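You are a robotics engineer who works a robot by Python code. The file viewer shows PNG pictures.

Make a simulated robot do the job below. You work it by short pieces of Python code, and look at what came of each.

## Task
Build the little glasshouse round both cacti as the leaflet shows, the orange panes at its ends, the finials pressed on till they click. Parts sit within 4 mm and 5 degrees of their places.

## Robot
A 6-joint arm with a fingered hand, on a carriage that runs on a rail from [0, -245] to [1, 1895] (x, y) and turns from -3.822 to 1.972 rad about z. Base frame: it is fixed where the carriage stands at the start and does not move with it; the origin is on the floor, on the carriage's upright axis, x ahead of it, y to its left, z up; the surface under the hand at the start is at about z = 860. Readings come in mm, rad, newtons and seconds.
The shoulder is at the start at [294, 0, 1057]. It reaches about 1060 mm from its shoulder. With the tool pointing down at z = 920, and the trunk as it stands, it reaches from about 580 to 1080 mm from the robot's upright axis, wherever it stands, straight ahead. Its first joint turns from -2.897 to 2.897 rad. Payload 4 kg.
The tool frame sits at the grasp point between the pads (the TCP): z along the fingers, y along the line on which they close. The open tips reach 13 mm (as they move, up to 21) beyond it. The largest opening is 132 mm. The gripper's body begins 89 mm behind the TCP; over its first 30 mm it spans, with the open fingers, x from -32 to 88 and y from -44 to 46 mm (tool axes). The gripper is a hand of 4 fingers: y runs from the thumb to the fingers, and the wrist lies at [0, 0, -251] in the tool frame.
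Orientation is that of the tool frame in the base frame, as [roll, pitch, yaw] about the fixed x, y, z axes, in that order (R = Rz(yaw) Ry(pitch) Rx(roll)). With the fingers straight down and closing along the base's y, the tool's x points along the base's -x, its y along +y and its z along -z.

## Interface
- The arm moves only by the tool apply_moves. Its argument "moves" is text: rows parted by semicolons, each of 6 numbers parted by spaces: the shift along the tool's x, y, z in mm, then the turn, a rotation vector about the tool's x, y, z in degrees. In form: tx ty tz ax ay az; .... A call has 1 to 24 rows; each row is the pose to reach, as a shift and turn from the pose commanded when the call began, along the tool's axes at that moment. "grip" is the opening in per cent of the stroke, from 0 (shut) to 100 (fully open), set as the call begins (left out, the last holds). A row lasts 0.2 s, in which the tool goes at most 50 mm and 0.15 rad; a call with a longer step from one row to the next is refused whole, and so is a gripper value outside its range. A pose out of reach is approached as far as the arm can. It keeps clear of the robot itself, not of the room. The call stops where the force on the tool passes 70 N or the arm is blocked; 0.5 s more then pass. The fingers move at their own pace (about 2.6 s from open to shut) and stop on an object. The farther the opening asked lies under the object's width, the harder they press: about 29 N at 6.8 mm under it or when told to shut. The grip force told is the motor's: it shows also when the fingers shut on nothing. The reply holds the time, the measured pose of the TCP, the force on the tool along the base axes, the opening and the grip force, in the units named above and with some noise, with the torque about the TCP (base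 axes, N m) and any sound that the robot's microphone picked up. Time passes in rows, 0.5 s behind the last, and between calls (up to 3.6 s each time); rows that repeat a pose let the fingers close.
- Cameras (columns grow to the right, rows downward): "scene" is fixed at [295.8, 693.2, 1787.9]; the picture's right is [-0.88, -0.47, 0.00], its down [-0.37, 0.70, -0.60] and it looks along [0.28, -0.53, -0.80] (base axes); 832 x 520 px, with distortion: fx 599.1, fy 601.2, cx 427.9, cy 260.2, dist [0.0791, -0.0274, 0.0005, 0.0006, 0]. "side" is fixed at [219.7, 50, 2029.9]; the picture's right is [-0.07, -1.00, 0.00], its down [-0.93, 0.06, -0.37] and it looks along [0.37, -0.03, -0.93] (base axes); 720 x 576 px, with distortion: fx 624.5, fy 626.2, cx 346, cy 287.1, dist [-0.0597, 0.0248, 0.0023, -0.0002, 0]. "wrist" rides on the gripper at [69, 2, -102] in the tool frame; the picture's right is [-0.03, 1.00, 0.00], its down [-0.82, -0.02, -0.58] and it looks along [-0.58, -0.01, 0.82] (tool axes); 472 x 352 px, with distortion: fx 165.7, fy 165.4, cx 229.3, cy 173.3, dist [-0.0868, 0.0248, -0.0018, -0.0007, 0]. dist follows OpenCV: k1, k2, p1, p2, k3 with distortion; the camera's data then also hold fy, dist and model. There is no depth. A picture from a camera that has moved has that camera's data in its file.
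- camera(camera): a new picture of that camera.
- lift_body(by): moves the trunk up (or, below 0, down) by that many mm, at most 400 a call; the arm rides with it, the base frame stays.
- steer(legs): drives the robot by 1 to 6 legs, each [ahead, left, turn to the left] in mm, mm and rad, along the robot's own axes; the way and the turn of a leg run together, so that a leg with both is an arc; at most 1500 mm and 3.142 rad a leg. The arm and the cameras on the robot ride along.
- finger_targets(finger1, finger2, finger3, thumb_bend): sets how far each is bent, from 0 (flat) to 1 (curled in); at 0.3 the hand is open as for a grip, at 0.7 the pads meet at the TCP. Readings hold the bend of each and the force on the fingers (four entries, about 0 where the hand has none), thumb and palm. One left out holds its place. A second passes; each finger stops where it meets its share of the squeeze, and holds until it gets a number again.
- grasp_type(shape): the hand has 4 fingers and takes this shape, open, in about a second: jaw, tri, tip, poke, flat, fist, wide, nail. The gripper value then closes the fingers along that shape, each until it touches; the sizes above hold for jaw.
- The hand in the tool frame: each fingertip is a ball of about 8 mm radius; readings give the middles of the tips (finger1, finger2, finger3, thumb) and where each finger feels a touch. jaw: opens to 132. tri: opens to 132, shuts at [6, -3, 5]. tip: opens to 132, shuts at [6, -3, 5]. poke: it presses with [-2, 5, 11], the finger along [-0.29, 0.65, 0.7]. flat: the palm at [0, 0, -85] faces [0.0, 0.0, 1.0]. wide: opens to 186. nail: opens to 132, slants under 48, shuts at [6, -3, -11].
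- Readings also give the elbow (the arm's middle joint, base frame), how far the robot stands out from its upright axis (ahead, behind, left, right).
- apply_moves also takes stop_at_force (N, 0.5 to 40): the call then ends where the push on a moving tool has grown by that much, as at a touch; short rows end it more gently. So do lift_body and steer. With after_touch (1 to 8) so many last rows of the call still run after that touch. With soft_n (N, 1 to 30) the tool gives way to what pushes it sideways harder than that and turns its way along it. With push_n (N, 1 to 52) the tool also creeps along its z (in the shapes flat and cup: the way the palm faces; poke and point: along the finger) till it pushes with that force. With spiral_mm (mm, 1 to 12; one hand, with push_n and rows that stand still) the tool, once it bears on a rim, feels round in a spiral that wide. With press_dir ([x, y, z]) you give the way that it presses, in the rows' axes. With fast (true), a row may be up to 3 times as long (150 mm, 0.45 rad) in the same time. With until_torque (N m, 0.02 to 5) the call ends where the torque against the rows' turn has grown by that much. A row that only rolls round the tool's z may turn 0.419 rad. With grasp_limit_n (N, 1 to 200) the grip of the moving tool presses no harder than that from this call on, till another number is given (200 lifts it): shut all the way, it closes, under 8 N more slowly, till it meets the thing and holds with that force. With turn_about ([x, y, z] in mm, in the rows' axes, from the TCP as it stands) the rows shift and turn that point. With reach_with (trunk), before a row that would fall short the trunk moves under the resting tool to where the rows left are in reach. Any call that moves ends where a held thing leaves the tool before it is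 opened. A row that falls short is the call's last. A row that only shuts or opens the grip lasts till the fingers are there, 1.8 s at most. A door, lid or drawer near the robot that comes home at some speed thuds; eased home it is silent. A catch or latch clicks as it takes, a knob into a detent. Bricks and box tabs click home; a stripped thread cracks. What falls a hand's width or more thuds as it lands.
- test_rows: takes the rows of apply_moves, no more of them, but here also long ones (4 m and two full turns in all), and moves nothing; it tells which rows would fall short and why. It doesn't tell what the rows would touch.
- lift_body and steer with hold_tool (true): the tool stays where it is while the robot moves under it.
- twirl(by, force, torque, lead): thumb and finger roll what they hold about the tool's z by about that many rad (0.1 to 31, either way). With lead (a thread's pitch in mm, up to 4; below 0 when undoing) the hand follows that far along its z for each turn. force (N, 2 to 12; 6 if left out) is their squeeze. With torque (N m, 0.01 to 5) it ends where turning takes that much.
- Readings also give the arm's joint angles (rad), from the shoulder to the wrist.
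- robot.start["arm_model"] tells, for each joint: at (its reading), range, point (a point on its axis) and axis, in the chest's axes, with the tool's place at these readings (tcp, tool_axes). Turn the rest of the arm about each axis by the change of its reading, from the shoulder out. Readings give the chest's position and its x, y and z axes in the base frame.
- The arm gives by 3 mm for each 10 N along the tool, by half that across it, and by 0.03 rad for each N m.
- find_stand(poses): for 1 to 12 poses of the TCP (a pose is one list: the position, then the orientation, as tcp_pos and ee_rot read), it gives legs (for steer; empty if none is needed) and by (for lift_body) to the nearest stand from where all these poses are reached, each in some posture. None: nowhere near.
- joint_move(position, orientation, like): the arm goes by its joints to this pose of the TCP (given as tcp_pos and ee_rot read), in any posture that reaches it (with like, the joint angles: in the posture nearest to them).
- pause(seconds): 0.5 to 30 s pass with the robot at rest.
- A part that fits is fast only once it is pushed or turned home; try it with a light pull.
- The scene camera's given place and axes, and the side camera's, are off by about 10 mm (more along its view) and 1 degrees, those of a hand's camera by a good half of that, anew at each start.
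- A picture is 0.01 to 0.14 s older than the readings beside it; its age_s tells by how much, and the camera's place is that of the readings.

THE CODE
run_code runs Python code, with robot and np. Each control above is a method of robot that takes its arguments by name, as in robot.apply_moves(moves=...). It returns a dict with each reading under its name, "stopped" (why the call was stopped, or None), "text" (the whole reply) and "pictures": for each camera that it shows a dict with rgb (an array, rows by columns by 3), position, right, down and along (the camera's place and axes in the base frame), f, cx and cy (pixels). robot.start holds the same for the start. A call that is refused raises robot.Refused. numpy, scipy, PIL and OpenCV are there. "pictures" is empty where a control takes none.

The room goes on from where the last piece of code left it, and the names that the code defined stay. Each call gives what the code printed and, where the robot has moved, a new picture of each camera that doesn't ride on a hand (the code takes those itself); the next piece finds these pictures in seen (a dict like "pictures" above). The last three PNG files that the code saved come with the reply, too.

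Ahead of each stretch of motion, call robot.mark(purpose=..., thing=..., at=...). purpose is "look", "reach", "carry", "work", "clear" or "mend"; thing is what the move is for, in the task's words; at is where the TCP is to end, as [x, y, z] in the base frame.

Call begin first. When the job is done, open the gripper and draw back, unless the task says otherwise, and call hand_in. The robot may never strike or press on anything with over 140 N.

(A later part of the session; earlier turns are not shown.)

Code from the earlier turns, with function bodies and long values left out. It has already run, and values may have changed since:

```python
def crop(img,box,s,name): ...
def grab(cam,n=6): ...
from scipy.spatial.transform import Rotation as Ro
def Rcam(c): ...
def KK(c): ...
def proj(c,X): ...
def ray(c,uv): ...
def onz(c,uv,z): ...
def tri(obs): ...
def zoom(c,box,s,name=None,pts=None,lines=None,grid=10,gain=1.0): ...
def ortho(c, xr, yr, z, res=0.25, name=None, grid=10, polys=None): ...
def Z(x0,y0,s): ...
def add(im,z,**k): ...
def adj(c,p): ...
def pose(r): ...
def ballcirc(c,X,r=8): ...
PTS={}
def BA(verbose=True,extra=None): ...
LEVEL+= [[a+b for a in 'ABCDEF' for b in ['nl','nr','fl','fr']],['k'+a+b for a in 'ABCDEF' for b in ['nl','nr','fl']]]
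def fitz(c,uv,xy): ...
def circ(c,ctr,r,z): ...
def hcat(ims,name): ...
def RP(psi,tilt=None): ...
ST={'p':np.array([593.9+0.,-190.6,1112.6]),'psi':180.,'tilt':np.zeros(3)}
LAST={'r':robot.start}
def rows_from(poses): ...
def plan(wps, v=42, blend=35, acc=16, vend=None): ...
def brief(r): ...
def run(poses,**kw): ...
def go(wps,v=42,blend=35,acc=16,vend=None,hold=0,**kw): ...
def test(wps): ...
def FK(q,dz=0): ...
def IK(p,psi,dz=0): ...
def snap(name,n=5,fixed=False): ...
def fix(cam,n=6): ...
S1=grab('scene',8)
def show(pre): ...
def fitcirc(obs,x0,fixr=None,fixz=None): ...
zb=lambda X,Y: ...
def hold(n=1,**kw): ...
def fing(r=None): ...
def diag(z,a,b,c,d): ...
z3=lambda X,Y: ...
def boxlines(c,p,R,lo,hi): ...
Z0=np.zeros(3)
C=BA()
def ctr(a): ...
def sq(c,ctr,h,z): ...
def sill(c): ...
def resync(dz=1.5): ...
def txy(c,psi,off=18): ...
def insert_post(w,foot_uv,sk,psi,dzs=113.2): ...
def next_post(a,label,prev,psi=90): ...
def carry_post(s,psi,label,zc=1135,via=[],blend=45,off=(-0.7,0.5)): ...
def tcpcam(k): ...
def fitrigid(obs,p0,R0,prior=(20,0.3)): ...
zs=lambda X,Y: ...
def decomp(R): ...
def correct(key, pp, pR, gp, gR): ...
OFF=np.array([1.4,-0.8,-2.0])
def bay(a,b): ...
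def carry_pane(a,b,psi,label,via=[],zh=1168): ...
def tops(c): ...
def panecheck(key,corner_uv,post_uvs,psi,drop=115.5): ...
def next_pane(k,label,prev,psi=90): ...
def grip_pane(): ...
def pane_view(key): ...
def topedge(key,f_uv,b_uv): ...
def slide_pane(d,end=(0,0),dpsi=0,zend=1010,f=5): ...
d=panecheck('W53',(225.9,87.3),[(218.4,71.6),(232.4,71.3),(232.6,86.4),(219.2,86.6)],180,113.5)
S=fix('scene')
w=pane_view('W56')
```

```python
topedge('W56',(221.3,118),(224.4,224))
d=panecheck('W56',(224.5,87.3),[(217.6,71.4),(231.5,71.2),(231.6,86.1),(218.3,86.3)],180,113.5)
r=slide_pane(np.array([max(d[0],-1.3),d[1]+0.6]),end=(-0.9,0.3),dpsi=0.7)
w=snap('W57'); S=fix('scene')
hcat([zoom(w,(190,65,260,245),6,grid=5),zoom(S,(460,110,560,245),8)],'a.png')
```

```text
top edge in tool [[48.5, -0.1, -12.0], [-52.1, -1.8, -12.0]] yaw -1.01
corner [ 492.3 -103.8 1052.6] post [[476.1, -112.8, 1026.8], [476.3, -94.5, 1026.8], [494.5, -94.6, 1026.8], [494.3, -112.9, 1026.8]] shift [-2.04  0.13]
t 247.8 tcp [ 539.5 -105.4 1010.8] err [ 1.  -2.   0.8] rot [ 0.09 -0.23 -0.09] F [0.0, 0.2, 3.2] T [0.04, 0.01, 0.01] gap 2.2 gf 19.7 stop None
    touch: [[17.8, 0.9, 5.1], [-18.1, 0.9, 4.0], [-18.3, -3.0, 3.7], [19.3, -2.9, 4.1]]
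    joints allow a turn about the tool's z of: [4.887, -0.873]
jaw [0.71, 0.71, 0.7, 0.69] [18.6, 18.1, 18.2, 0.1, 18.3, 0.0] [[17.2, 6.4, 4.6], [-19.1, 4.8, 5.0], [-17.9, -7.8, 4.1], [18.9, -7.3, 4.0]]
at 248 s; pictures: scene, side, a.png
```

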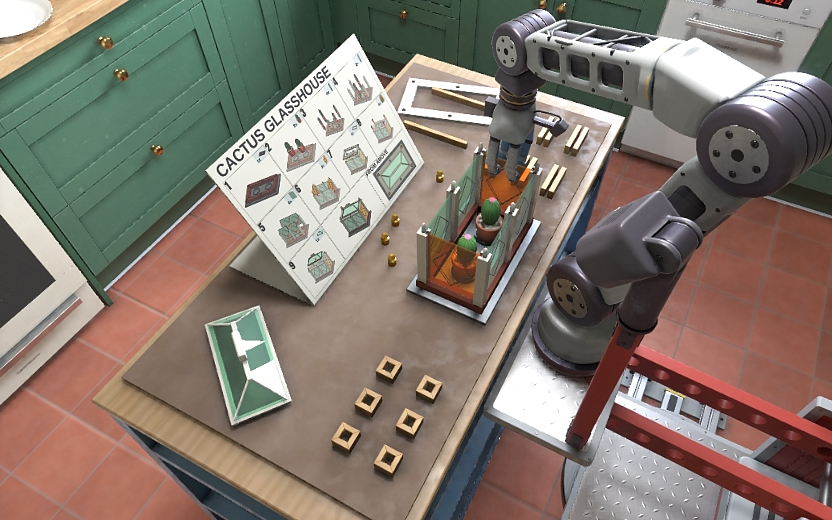

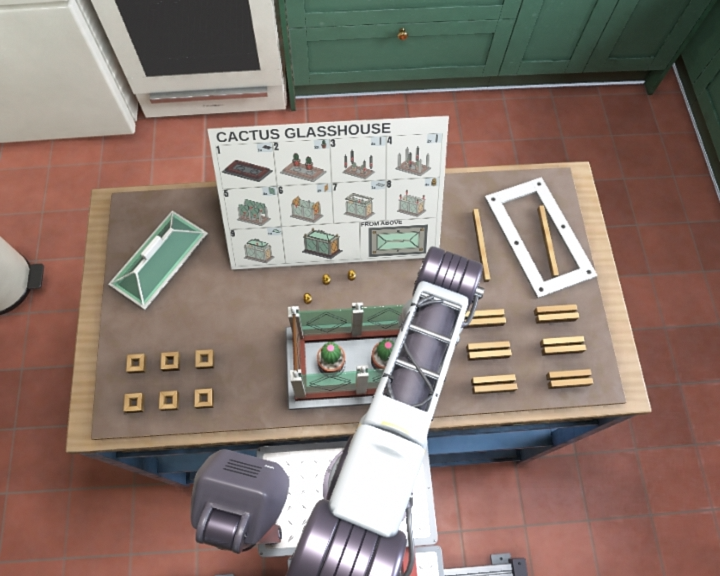

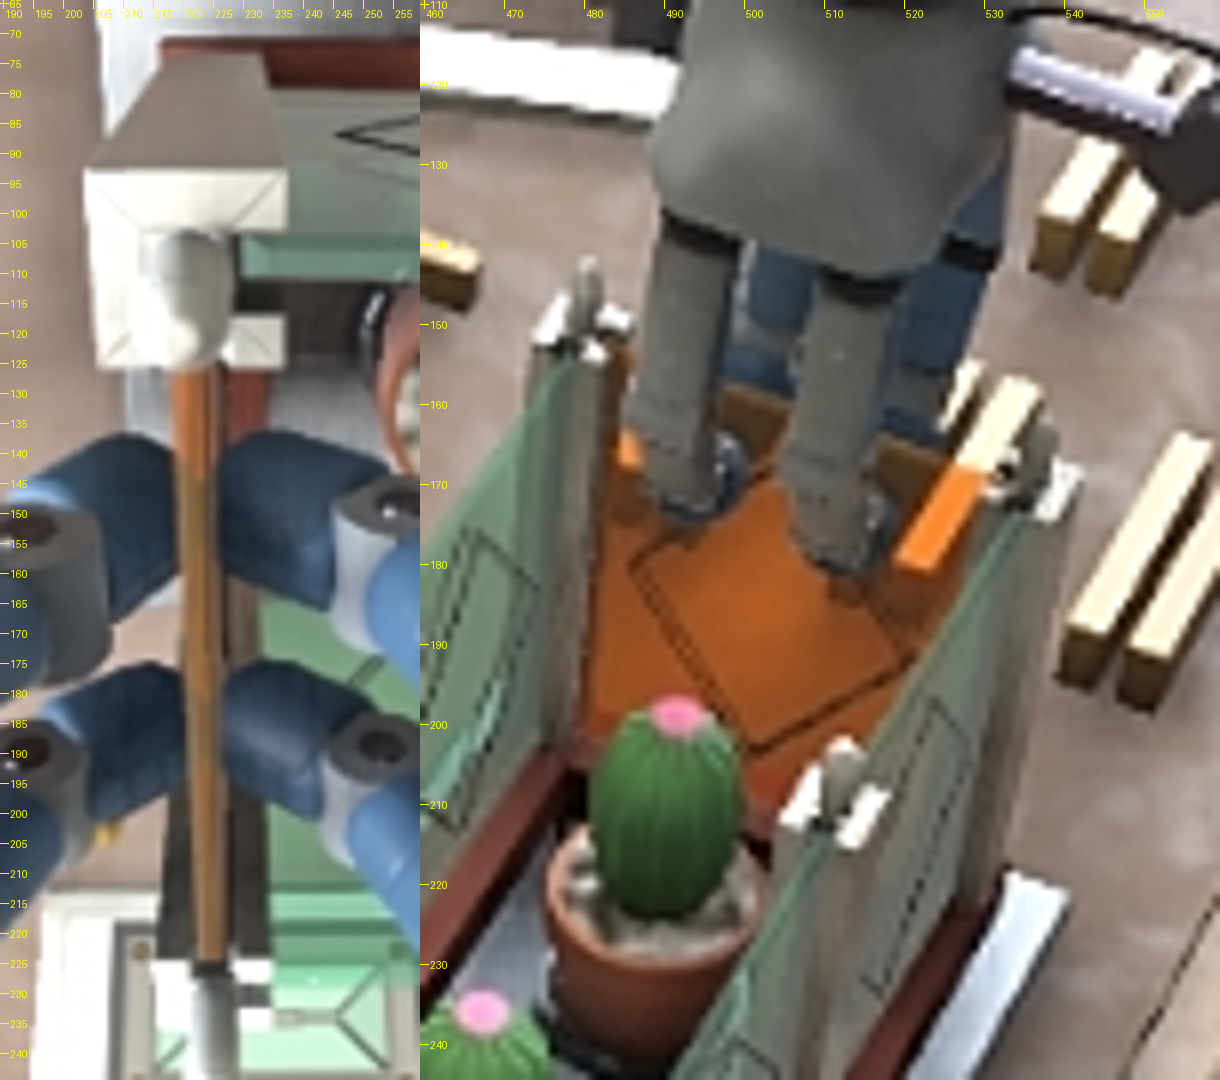

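```python
zoom(C['W46'],(245,25,472,185),6.5,'a.png')
zoom(S1,(392,68,517,158),11,'b.png')
zoom(C['W55'],(320,130,410,230),12,'c.png',grid=5)
```

```text
at 248 s; pictures: a.png, b.png, c.png
```

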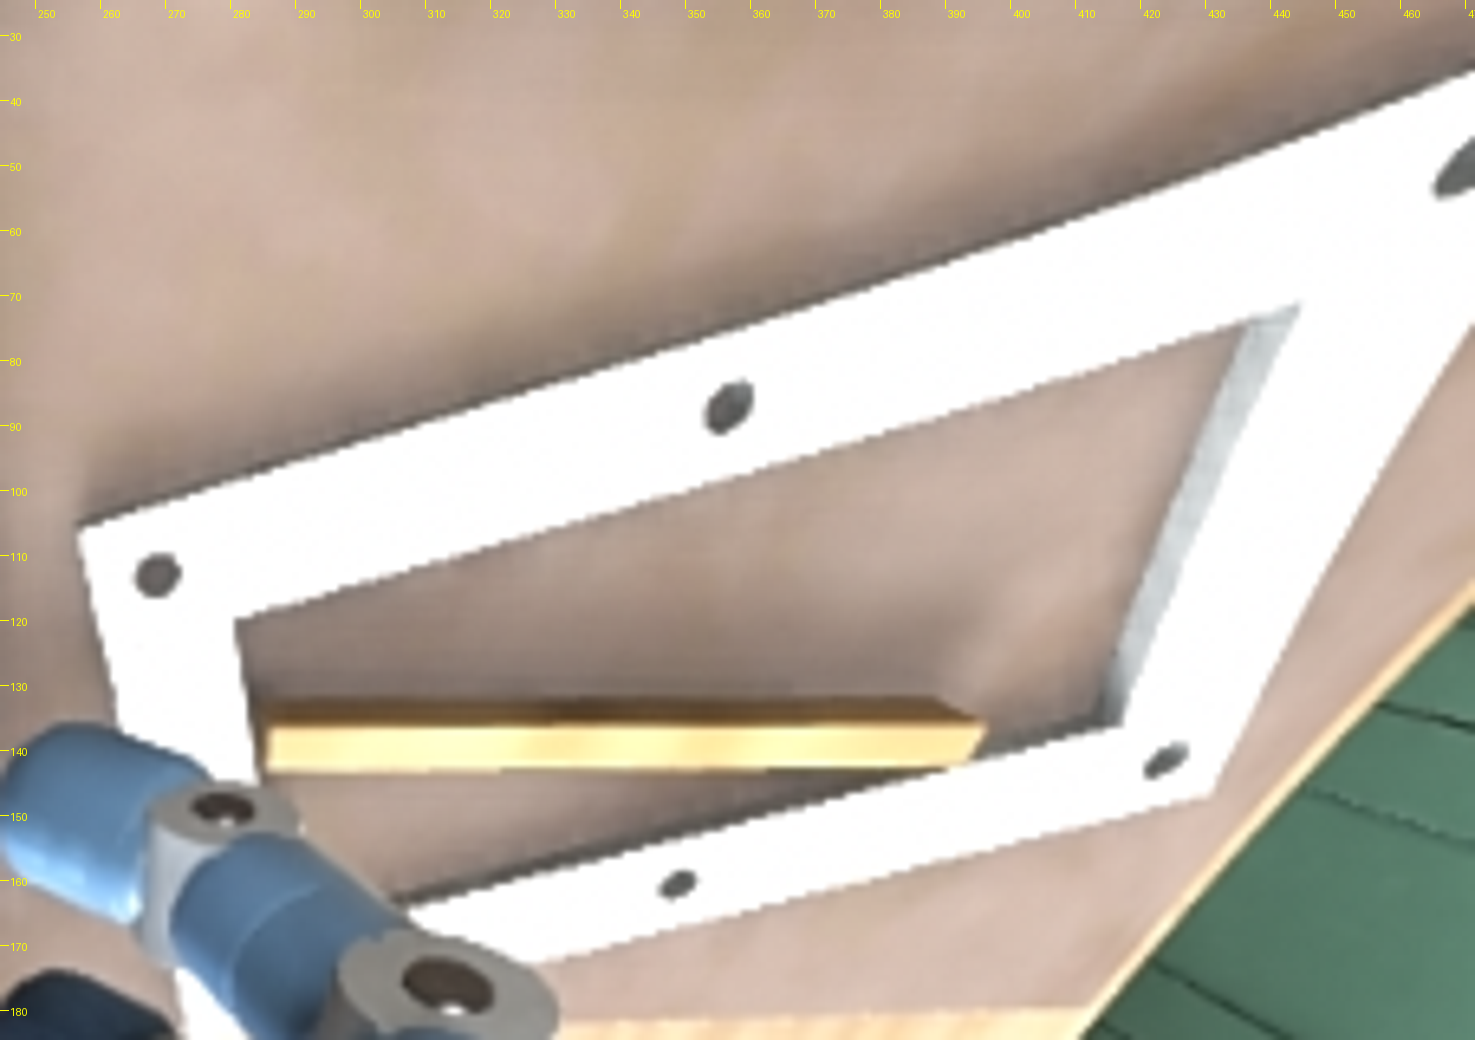

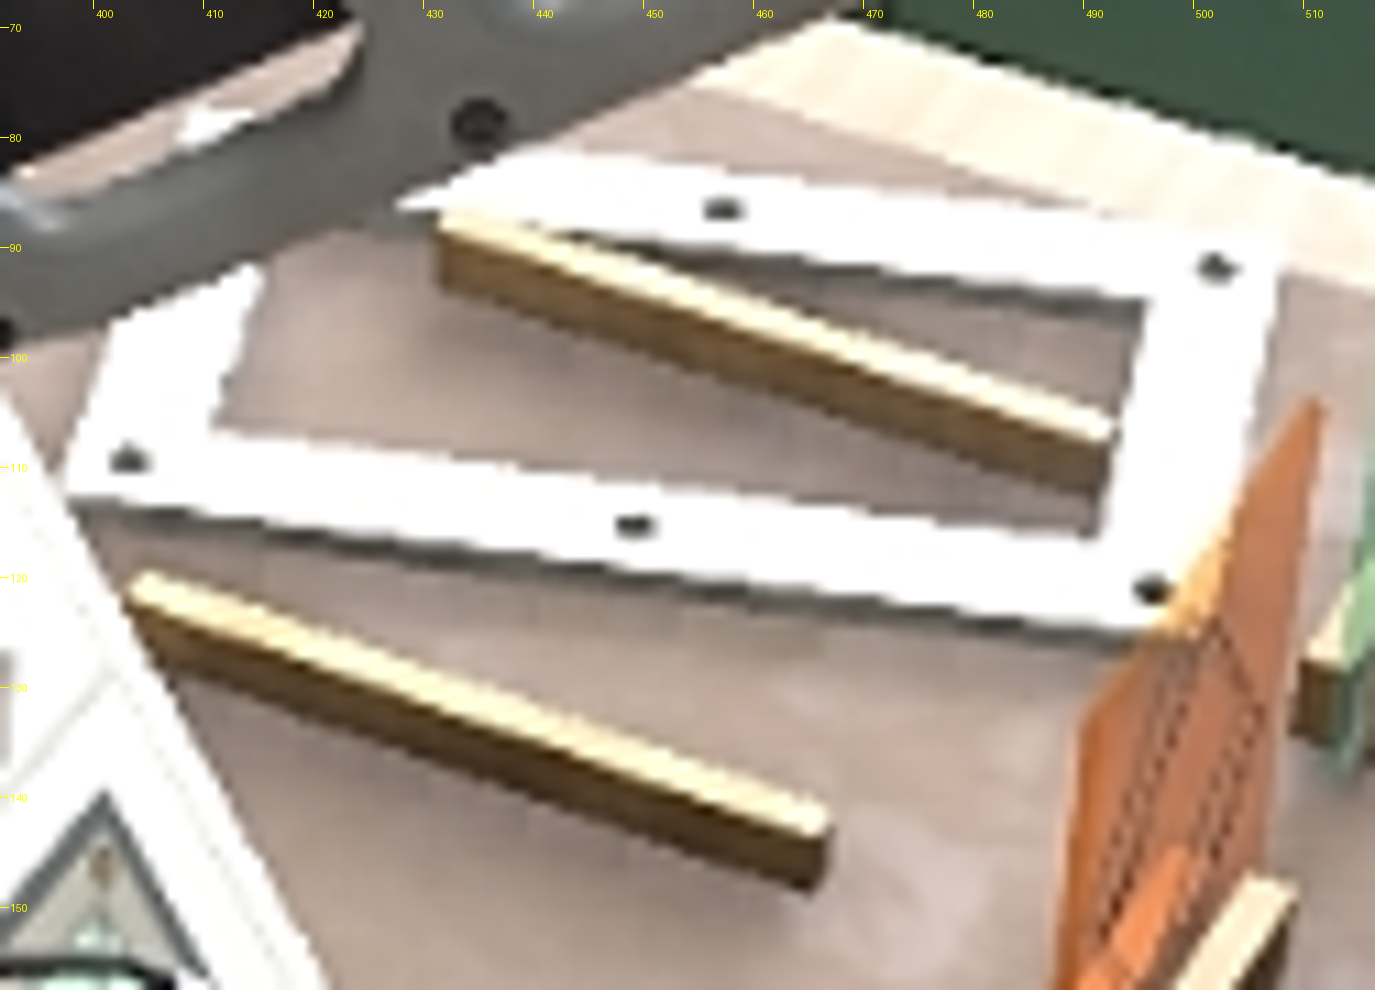

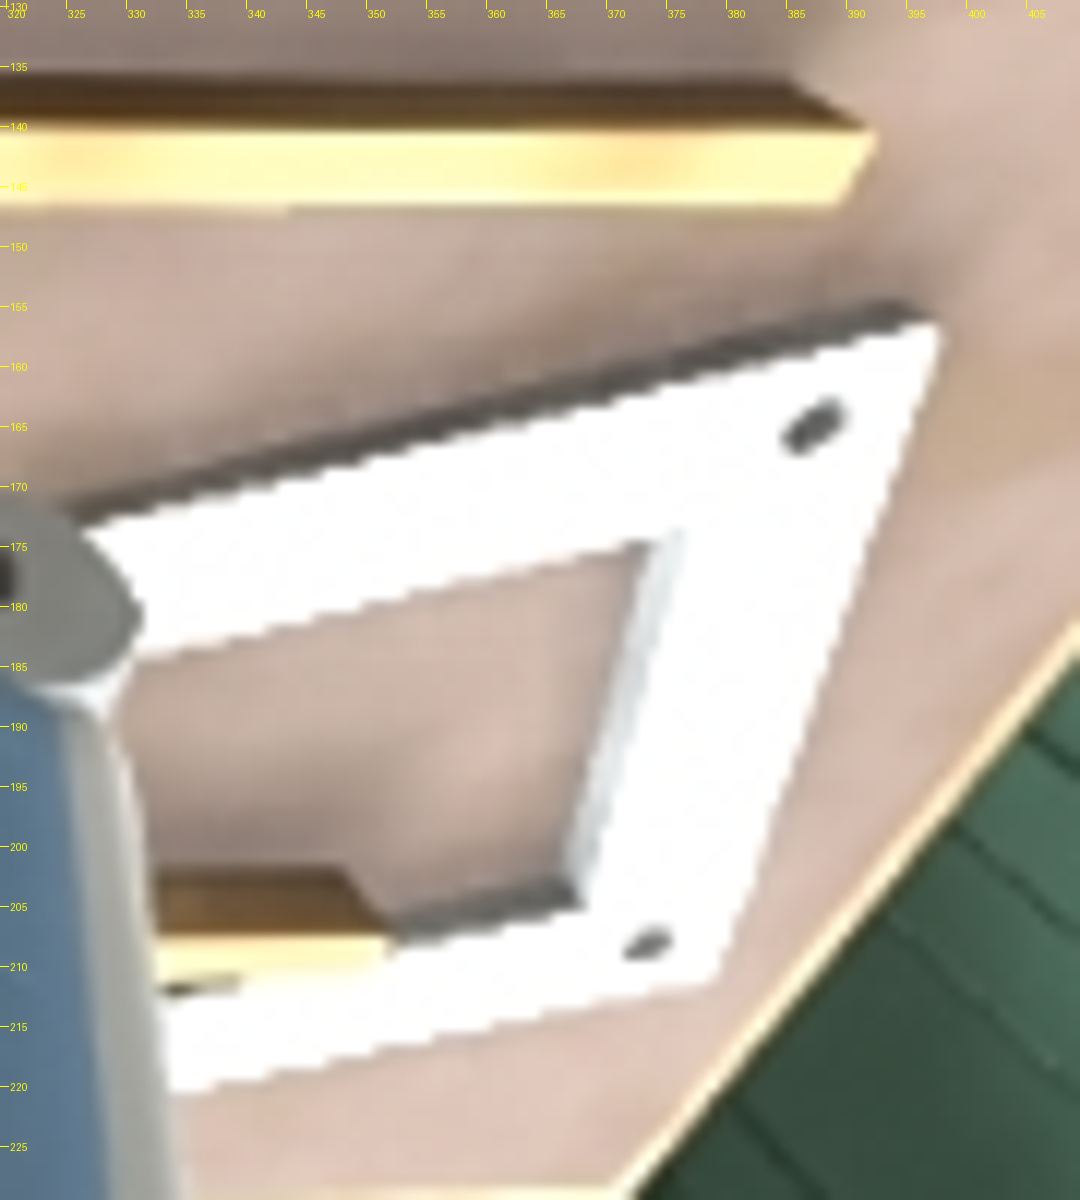

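```python
z=Z(245,25,6.5)
add('W46',z,hNL=(158,575),hML=(730,407),hMR=(678,884),hFR=(1166,760),eNL=(78,530),eFR=(1213,794),jNL=(236,620),jFL=(1301,302),jFR=(1121,724),jFRb=(1098,708),u2f=(989,722),u2fb=(938,697),u2n=(268,724))
z=Z(320,130,12)
add('W55',z,hFL=(813,427),hFR=(648,944),eFL=(942,323),eFLb=(902,299),eFR=(715,981),jFL=(686,530),jFR=(585,907),jFRb=(562,873),u1f=(878,131),u1fb=(790,78),u2f=(392,934),u2fb=(342,866))
add('W55',Z(230,90,6),hNR=(232,844),u1n=(331,305))
add('S0',Z(392,68,11),hNR=(1216,268),eFL=(60,492),u1n=(828,838),u2n=(1111,441),jFL=(208,430),jNL=(1098,541),u1f=(124,600),u2f=(436,232))
add('D0',Z(415,168,6),eFL=(419,169),eFR=(760,54),eNR=(1097,648),eNL=(739,777),jFL=(528,213),jFR=(731,139),jNR=(989,602),jNL=(774,681),u1f=(353,247),u1n=(420,672),u2f=(746,228),u2n=(832,646))
LEVEL+=[['hFL','hFR','hML','hMR','hNL','hNR','eFL','eFR','eNL','jFL','jFR','jNL']]
import inspect
C=BA(); show(['h']); show(['e','j']); show(['u']); show(['s'])
H=np.array([PTS[k] for k in ('hNL','hML','hFL','hNR','hMR','hFR')]); FC=H.mean(0)
v=(H[2]-H[0]+H[5]-H[3]); FA=np.degrees(np.arctan2(v[1],v[0])); print(FC,FA,np.linalg.norm(v)/2,np.linalg.norm(H[:3].mean(0)-H[3:].mean(0)))
Rf=Ro.from_euler('z',FA,degrees=True).as_matrix()
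for n in PTS:
    if n[0] in 'heju': print(n,((PTS[n]-FC)@Rf).round(1),end=' | ')
print(); print(fitz(C['W55'],z(902,299),PTS['eFL'][:2]),fitz(C['W55'],z(562,873),PTS['jFR'][:2]),fitz(C['W46'],Z(245,25,6.5)(1098,708),PTS['jFR'][:2]),fitz(C['W55'],z(790,78),PTS['u1f'][:2]))
```

```text
scene [12.7  2.7 15.1] [-0.71 -0.02 -0.04]
side [-6.3 -4.7  9.9] [-0.51 -0.28  0.16]
wrist [  3.2  -3.  -12.7] [ 0.36 -0.19  0.33]
tipd [1.21922684 0.09239388] cost 159.71185664396563
S0 rms 0.24 [] 
D0 rms 0.26 [('kAnr', array([-1.1, -0.2]))] 
W0 rms 0.24 [] [-0.1  0.7 -0.3]
W1 rms 0.26 [] [-0.1  0.2 -0.2]
W2 rms 0.19 [] [-0.1  0.3 -0.1]
W5 rms 0.19 [] [ 0.  -0.4 -0.2]
W7 rms 0.22 [] [ 0.3  0.  -0.1]
W9 rms 0.21 [] [ 0.1 -0.  -0. ]
W10 rms 0.15 [] [0.1 0.1 0. ]
W12 rms 0.17 [] [-0.5 -0.2  1. ]
W46 rms 0.11 [] [ 0.3 -0.5  0.1]
W55 rms 0.15 [] [-0.1 -0.1  0.1]
hFL [ 875.3 -307.   876. ] | hFR [ 906.9 -412.3  876. ] | hML [ 770.2 -338.7  876. ] | hMR [ 801.4 -443.8  876. ] | hNL [ 664.6 -370.2  876. ] | hNR [ 696.3 -475.   876. ] | 
eFL [ 883.8 -290.2  876.1] | eFR [ 924.  -421.3  876.1] | eNL [ 648.2 -361.3  876. ] | jFL [ 865.3 -324.1  876.1] | jFR [ 889.9 -403.2  876. ] | jFRb [ 890.9 -402.2  868.6] | jNL [ 681.5 -379.3  876. ] | 
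u1f [ 850.  -259.2  883.6] | u1n [ 688.2 -257.8  886.8] | u2f [ 849.5 -398.9  883.6] | u2fb [ 849.9 -398.9  868.9] | u2n [ 688.1 -397.3  886.7] | 
sFL [595.1 115.1 895.9] | sFM [595.5   5.  895.8] | sFR [ 595.2 -104.4  895.8] | sNL [485.7 114.9 895.8] | sNM [485.6   5.1 895.9] | sNR [ 485.8 -104.3  895.8] | 
[ 785.7854832  -391.15599332  876.00236497] 16.635161636391405 219.8605360980405 109.72946286872939
hFL [109.9  55.   -0. ] | hFR [110. -55.   0.] | hML [ 0.1 54.7 -0. ] | hMR [ -0.1 -54.9   0. ] | hNL [-110.1   54.8   -0. ] | eFL [1.228e+02 6.870e+01 1.000e-01] | eFR [ 1.238e+02 -6.850e+01  1.000e-01] | eNL [-123.3   68.     0. ] | hNR [-109.7  -54.8    0. ] | jFL [95.3 41.5  0.1] | jFR [ 96.3 -41.3   0. ] | jFRb [ 97.6 -40.6  -7.4] | jNL [-96.5  41.3   0. ] | u1f [ 99.3 108.    7.6] | u1n [-55.4 155.7  10.8] | u2f [ 58.8 -25.7   7.6] | u2fb [ 59.2 -25.7  -7.1] | u2n [-95.4  22.1  10.7] | 
[ 883.8 -290.2  869.7] [ 890.8 -402.1  868.5] [ 890.3 -402.   869.2] [ 850.3 -258.5  869. ]
at 248 s; pictures: none, as the robot has not moved
```

```python
p=ST['p'].copy()
robot.mark(purpose='clear',thing='second orange pane',at=[570,-140,1100])
r=hold(1,grip=22)
r=go([((p[0],p[1],1095),ST['psi']),((575,-145,1100),183)],v=40,blend=25)
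robot.mark(purpose='reach',thing='top frame',at=[785.8,-391.2,882])
r=robot.grasp_type(shape='wide'); LAST['r']=r; fing(); print(r['finger_gap'])
t=FC[:2]-OFF[:2]
test([((t[0],t[1],1000),196.6),((t[0],t[1],880),196.6)])
r=go([((t[0],t[1],1020),196.6),((t[0],t[1],915),196.6)],v=42,blend=60,vend=9,grip=82); fing()
w=snap('W58')
def frame_model(ctr,ang,z):
    R=Ro.from_euler('z',ang,degrees=True).as_matrix()[:2,:2]; L=[]
    for hx,hy in ((123,68),(96,41)):
        P=np.array([[a*hx,b*hy] for a,b in [(-1,-1),(1,-1),(1,1),(-1,1),(-1,-1)]],float)
        Q=np.concatenate([np.linspace(P[i],P[i+1],20) for i in range(4)])@R.T+ctr[:2]; L.append(np.c_[Q,np.full(len(Q),z)])
    tt=np.linspace(0,2*np.pi,20)
    for a in (-110,0,110):
        for b in (-55,55):
            Q=np.c_[a+5*np.cos(tt),b+5*np.sin(tt)]@R.T+ctr[:2]; L.append(np.c_[Q,np.full(20,z)])
    return L
zoom(w,(60,0,400,280),4.4,'a.png',lines=[proj(w,L) for L in frame_model(FC,FA,876)])
```

```text
t 249.7 tcp [ 539.4 -105.3 1010.8] err [ 0.9 -1.8  0.8] rot [ 0.09 -0.23 -0.09] F [0.2, -0.3, -0.2] T [0.0, -0.02, 0.01] gap 31.2 gf 0.1 stop None
    mean force: [-0.04, 0.03, 0.36]
    joints allow a turn about the tool's z of: [4.887, -0.873]
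t 251.2 tcp [ 575.6 -145.7 1098.2] err [ 0.6 -0.7 -1.8] rot [-0.03 -0.06  0.07] F [0.5, 0.5, 0.4] T [-0.01, -0.02, 0.02] gap 31.0 gf 0.0 stop None
    joints allow a turn about the tool's z of: [5.061, -0.873]
wide [0.04, 0.03, 0.03, 0.32] [0.0, 0.0, 0.0, 0.0, 0.1, 0.0] [[18.1, 100.5, -11.4], [-18.5, 100.8, -11.0], [-17.8, -101.0, -11.9], [19.4, -95.5, -7.9]]
152.1
every row is in reach
fingertips at the last pose, as now bent (base frame): [[739.0, -299.0, 891.0], [774.0, -289.0, 891.0], [832.0, -484.0, 892.0], [796.0, -493.0, 893.0]]
t 255.6 tcp [ 784.9 -392.5  915.3] err [ 0.5 -2.1  0.3] rot [ 0.02  0.06 -0.06] F [0.1, -1.0, 0.6] T [0.02, 0.02, 0.0] gap 152.6 gf 0.0 stop None
    joints allow a turn about the tool's z of: [5.585, -0.349]
wide [0.21, 0.21, 0.21, 0.16] [0.0, 0.1, 0.0, 0.0, 0.1, 0.1] [[18.6, 84.6, -1.0], [-18.3, 84.2, -1.4], [-18.6, -84.0, -1.5], [18.8, -83.8, -0.8]]
at 256 s; pictures: scene, side, a.png
```

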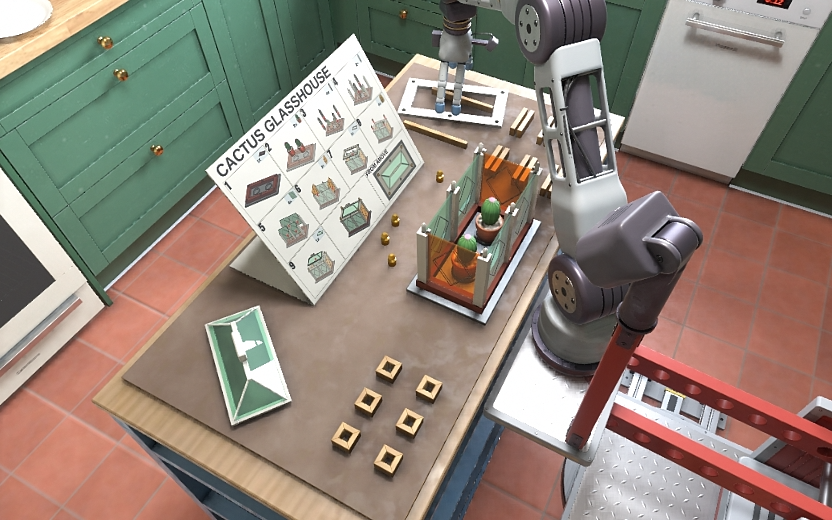

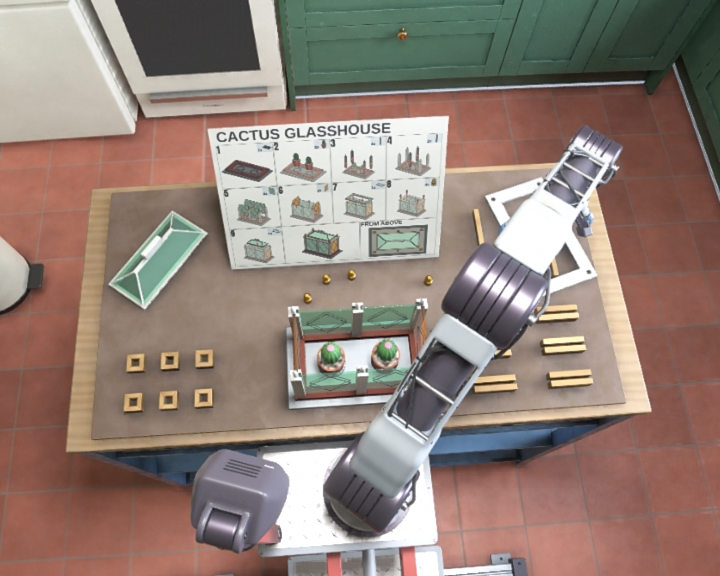

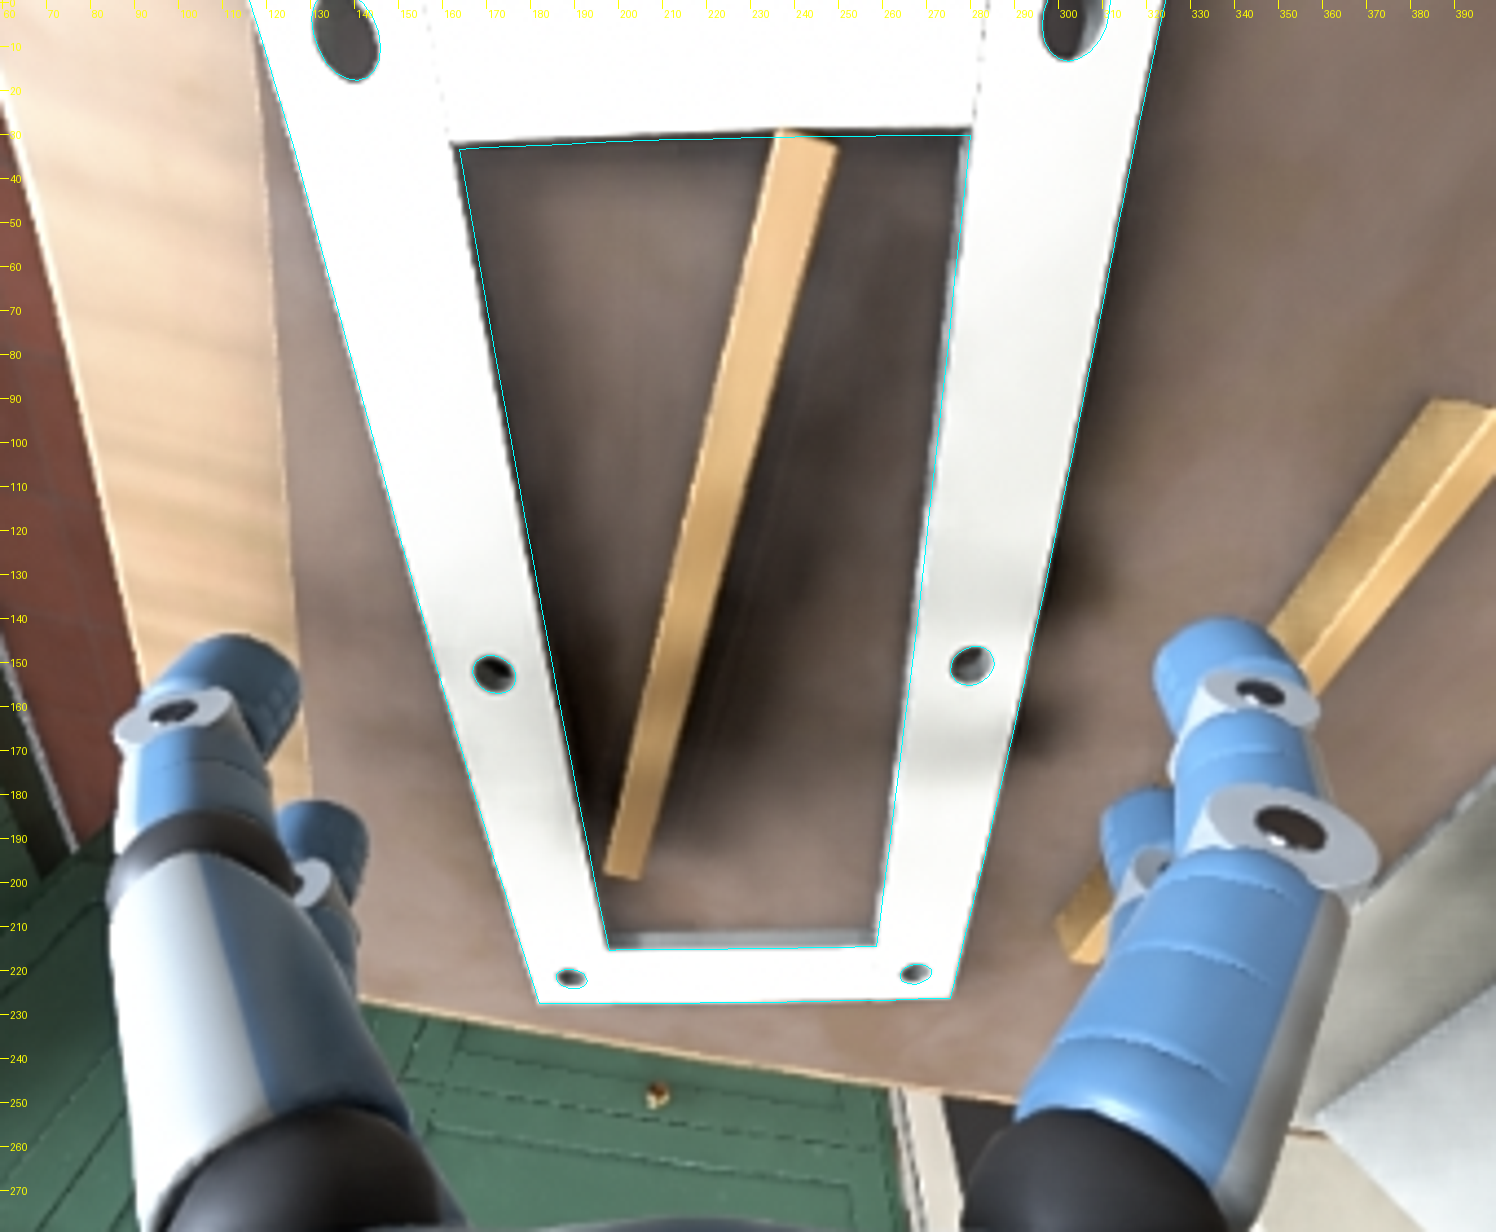

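```python
import inspect
w=snap('W59'); s=fix('scene'); d=fix('side')
L=[proj(w,P) for P in frame_model(FC,FA,876)]
zoom(w,(0,0,472,352),2.5,'a.png',lines=L,grid=50)
zoom(s,(0,0,832,520),1.5,'b.png',grid=50)
zoom(d,(0,0,720,576),1.5,'c.png',grid=50)
fing()
```

```text
wide [0.21, 0.21, 0.21, 0.16] [0.0, 0.1, 0.0, 0.0, 0.1, 0.1] [[18.6, 84.6, -1.0], [-18.3, 84.2, -1.4], [-18.6, -84.0, -1.5], [18.8, -83.8, -0.8]]
at 256 s; pictures: a.png, b.png, c.png
```

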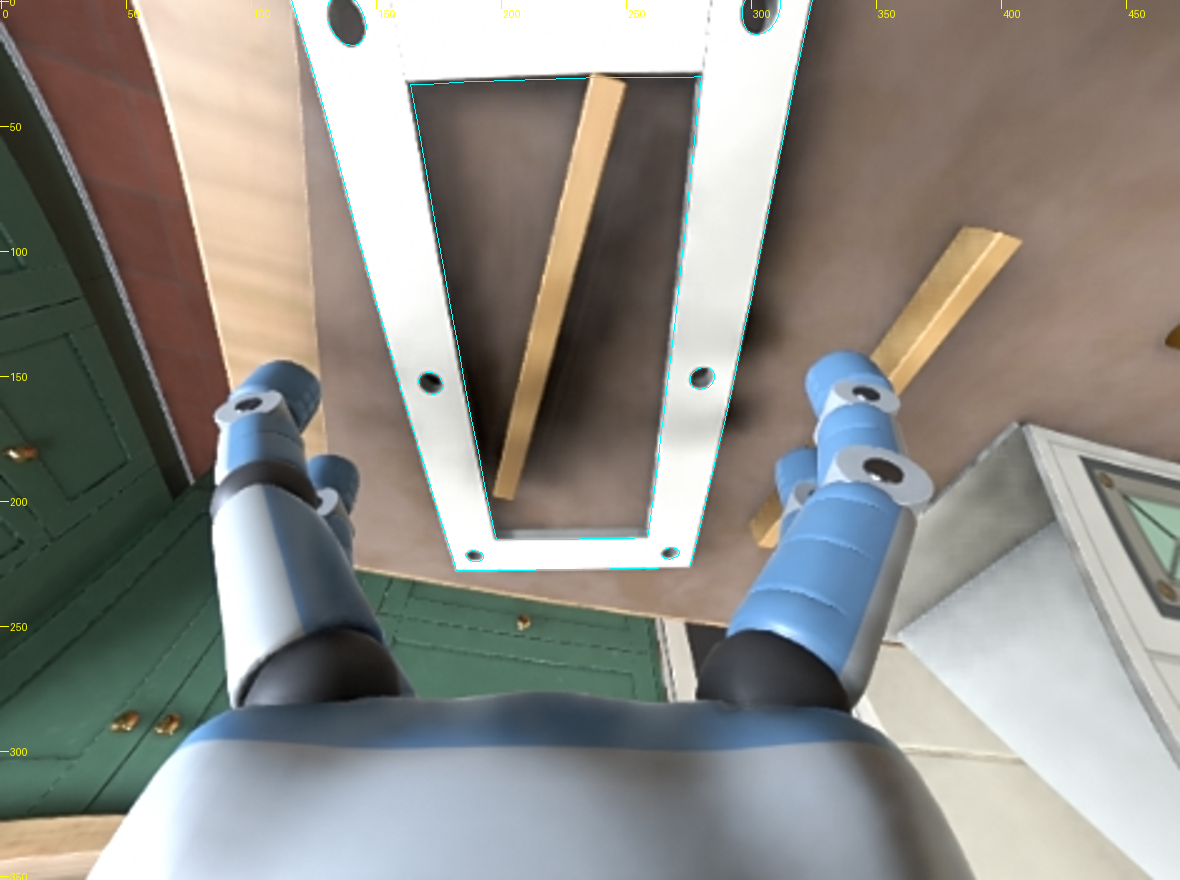

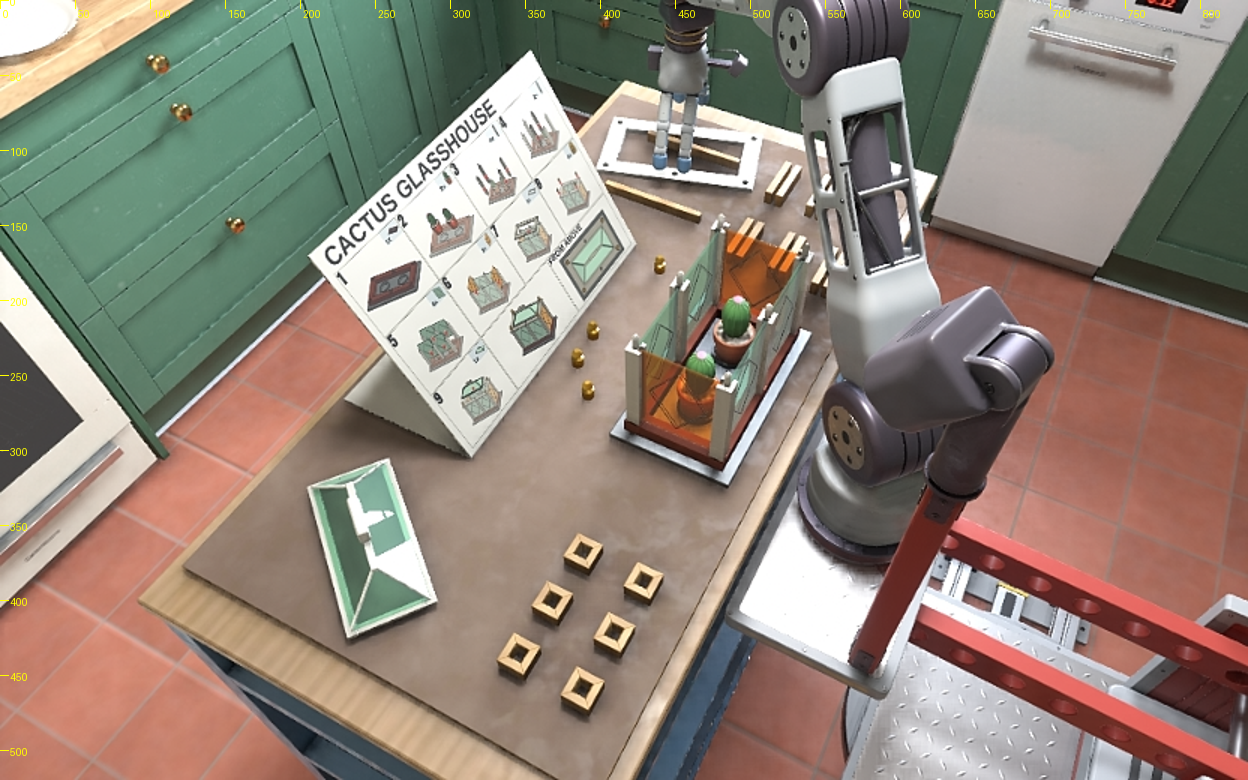

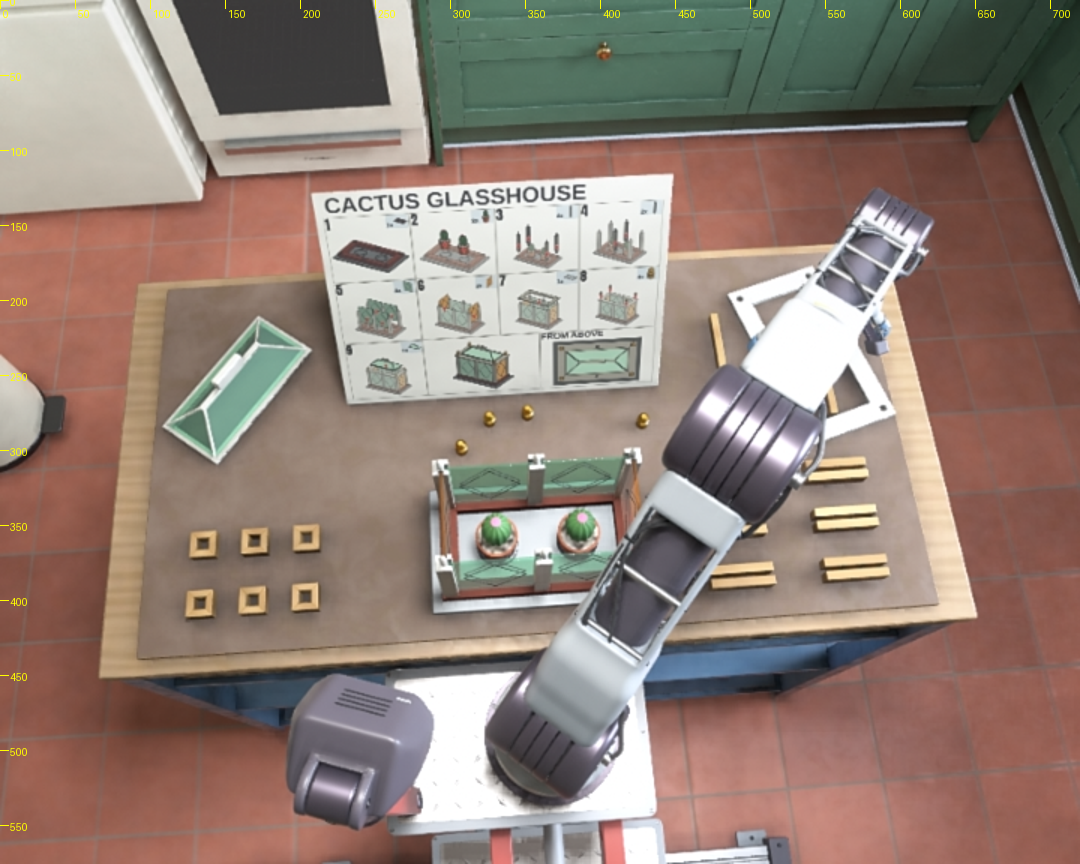

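```python
robot.mark(purpose='reach',thing='top frame',at=[785.8,-391.2,879])
x,y=ST['p'][:2]
r=run([((x,y,z),ST['psi'],Z0) for z in (908,900,893,888,885,883,881.5,880,879,878,877,876)],grip=78,stop_at_force=3)
fing()
w=snap('W60')
L=[proj(w,P) for P in frame_model(FC,FA,876)]
zoom(w,(0,0,472,352),2.5,'a.png',lines=L,grid=50)
```

```text
t 258.9 tcp [ 784.5 -392.5  877.2] err [ 0.1 -2.1  1.2] rot [-0.05  0.05 -0.06] F [-0.3, 0.0, 0.7] T [-0.01, -0.01, 0.0] gap 146.0 gf 0.1 stop stopped in row 12: the force on the tool changed by as much as was asked; the commanded pose now lies on the row's line, as far along as the tool got
    touch: [[17.5, 81.4, 9.7], [-18.2, 80.6, 9.1], [-18.2, -81.7, 9.6], -]
    joints allow a turn about the tool's z of: [5.585, -0.349]
    stopped in row 12: the force on the tool changed by as much as was asked; the commanded pose now lies on the row's line, as far along as the tool got
wide [0.24, 0.24, 0.24, 0.21] [0.3, 0.3, 0.4, 0.1, 0.3, 0.0] [[18.6, 81.1, 1.5], [-17.9, 81.0, 0.6], [-18.7, -81.1, 0.7], [17.6, -79.4, 1.3]]
at 259 s; pictures: scene, side, a.png
```

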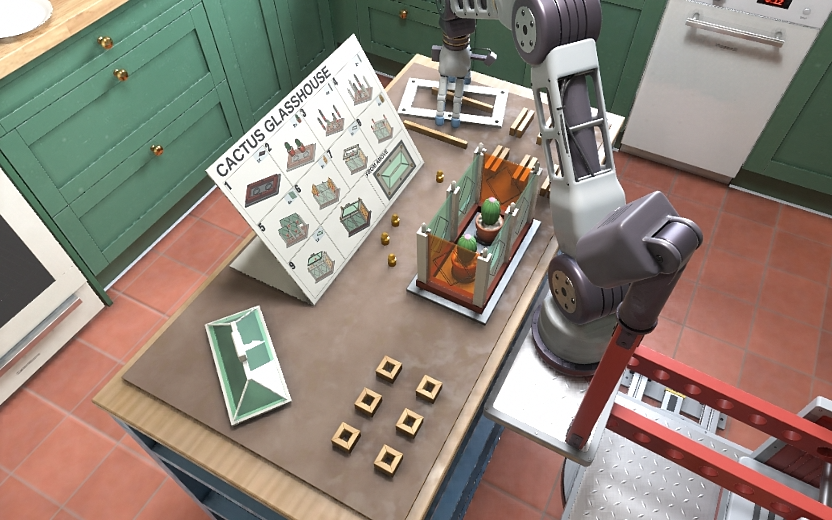

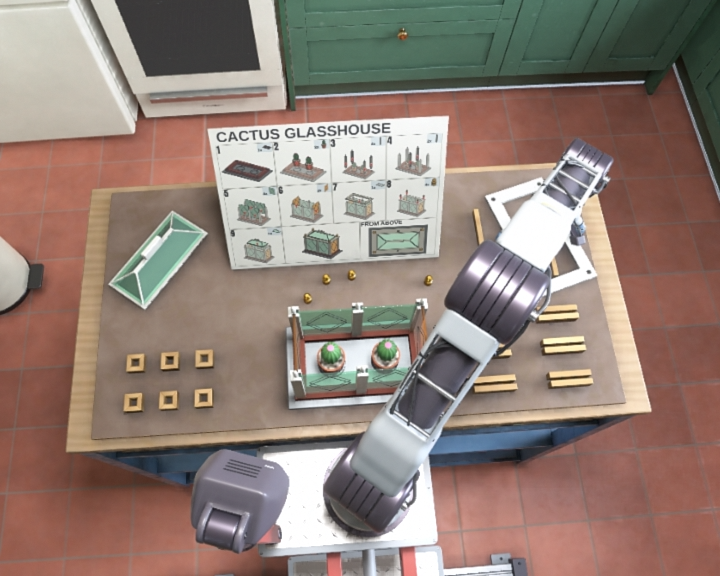

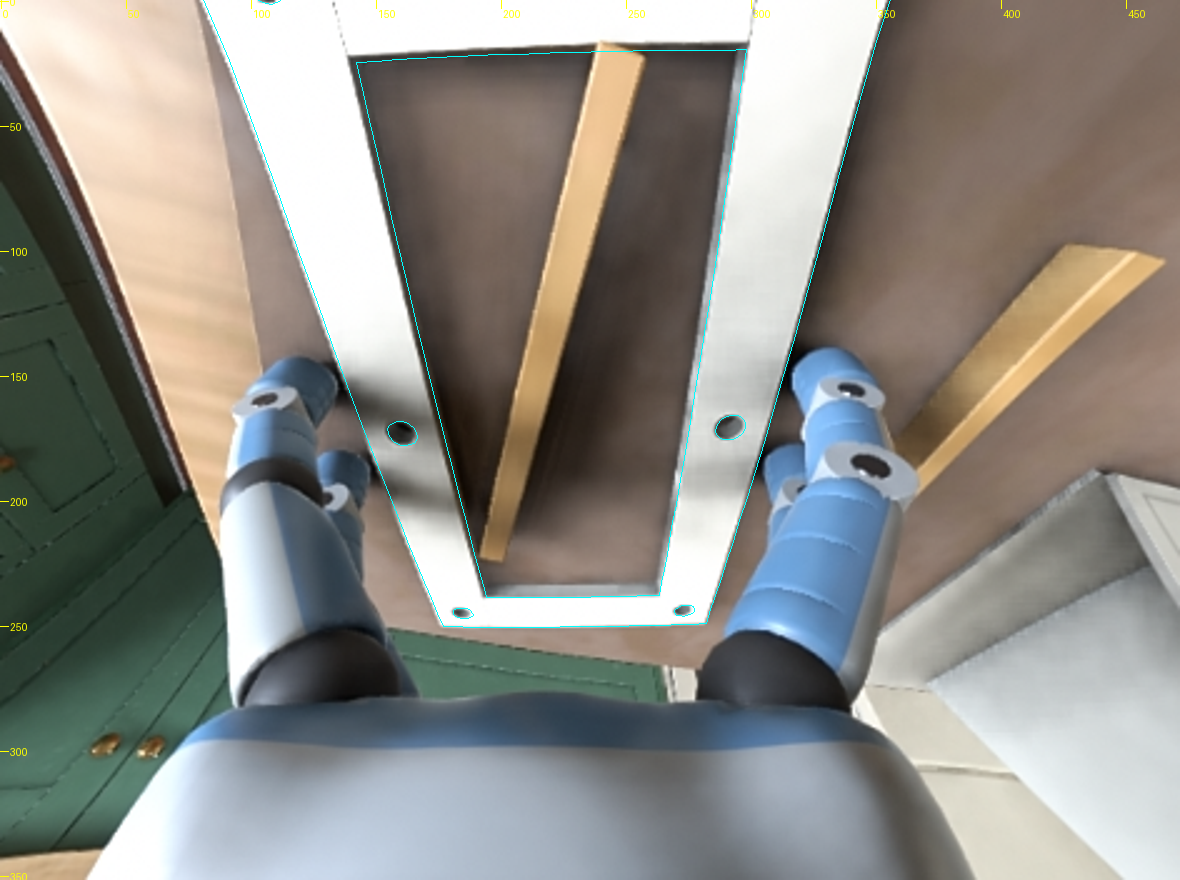

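```python
resync(1.0)
r=hold(7,grip=0,grasp_limit_n=15,push_n=3)
fing(); resync(1.0)
w=snap('W61')
L=[proj(w,P) for P in frame_model(FC,FA,876)]
zoom(w,(0,0,472,352),2.5,'a.png',lines=L,grid=50)
```

```text
t 260.9 tcp [ 785.7 -391.3  880.4] err [ 1.3 -0.9  2.2] rot [-0.18  0.07 -0.06] F [0.1, -0.3, 2.8] T [-0.05, 0.03, 0.02] gap 128.7 gf 15.1 stop None
    mean force: [0.28, -0.12, 4.58]
    touch: [[18.7, 67.8, 3.7], [-18.0, 68.2, 4.1], [-18.8, -68.0, 3.7], [18.3, -68.2, 3.8]]
    joints allow a turn about the tool's z of: [5.585, -0.349]
wide [0.31, 0.31, 0.31, 0.31] [14.8, 14.7, 15.2, 0.0, 14.6, 0.1] [[17.8, 73.1, 4.4], [-18.0, 73.0, 4.8], [-17.9, -73.1, 4.8], [17.6, -73.3, 5.1]]
at 261 s; pictures: scene, side, a.png
```

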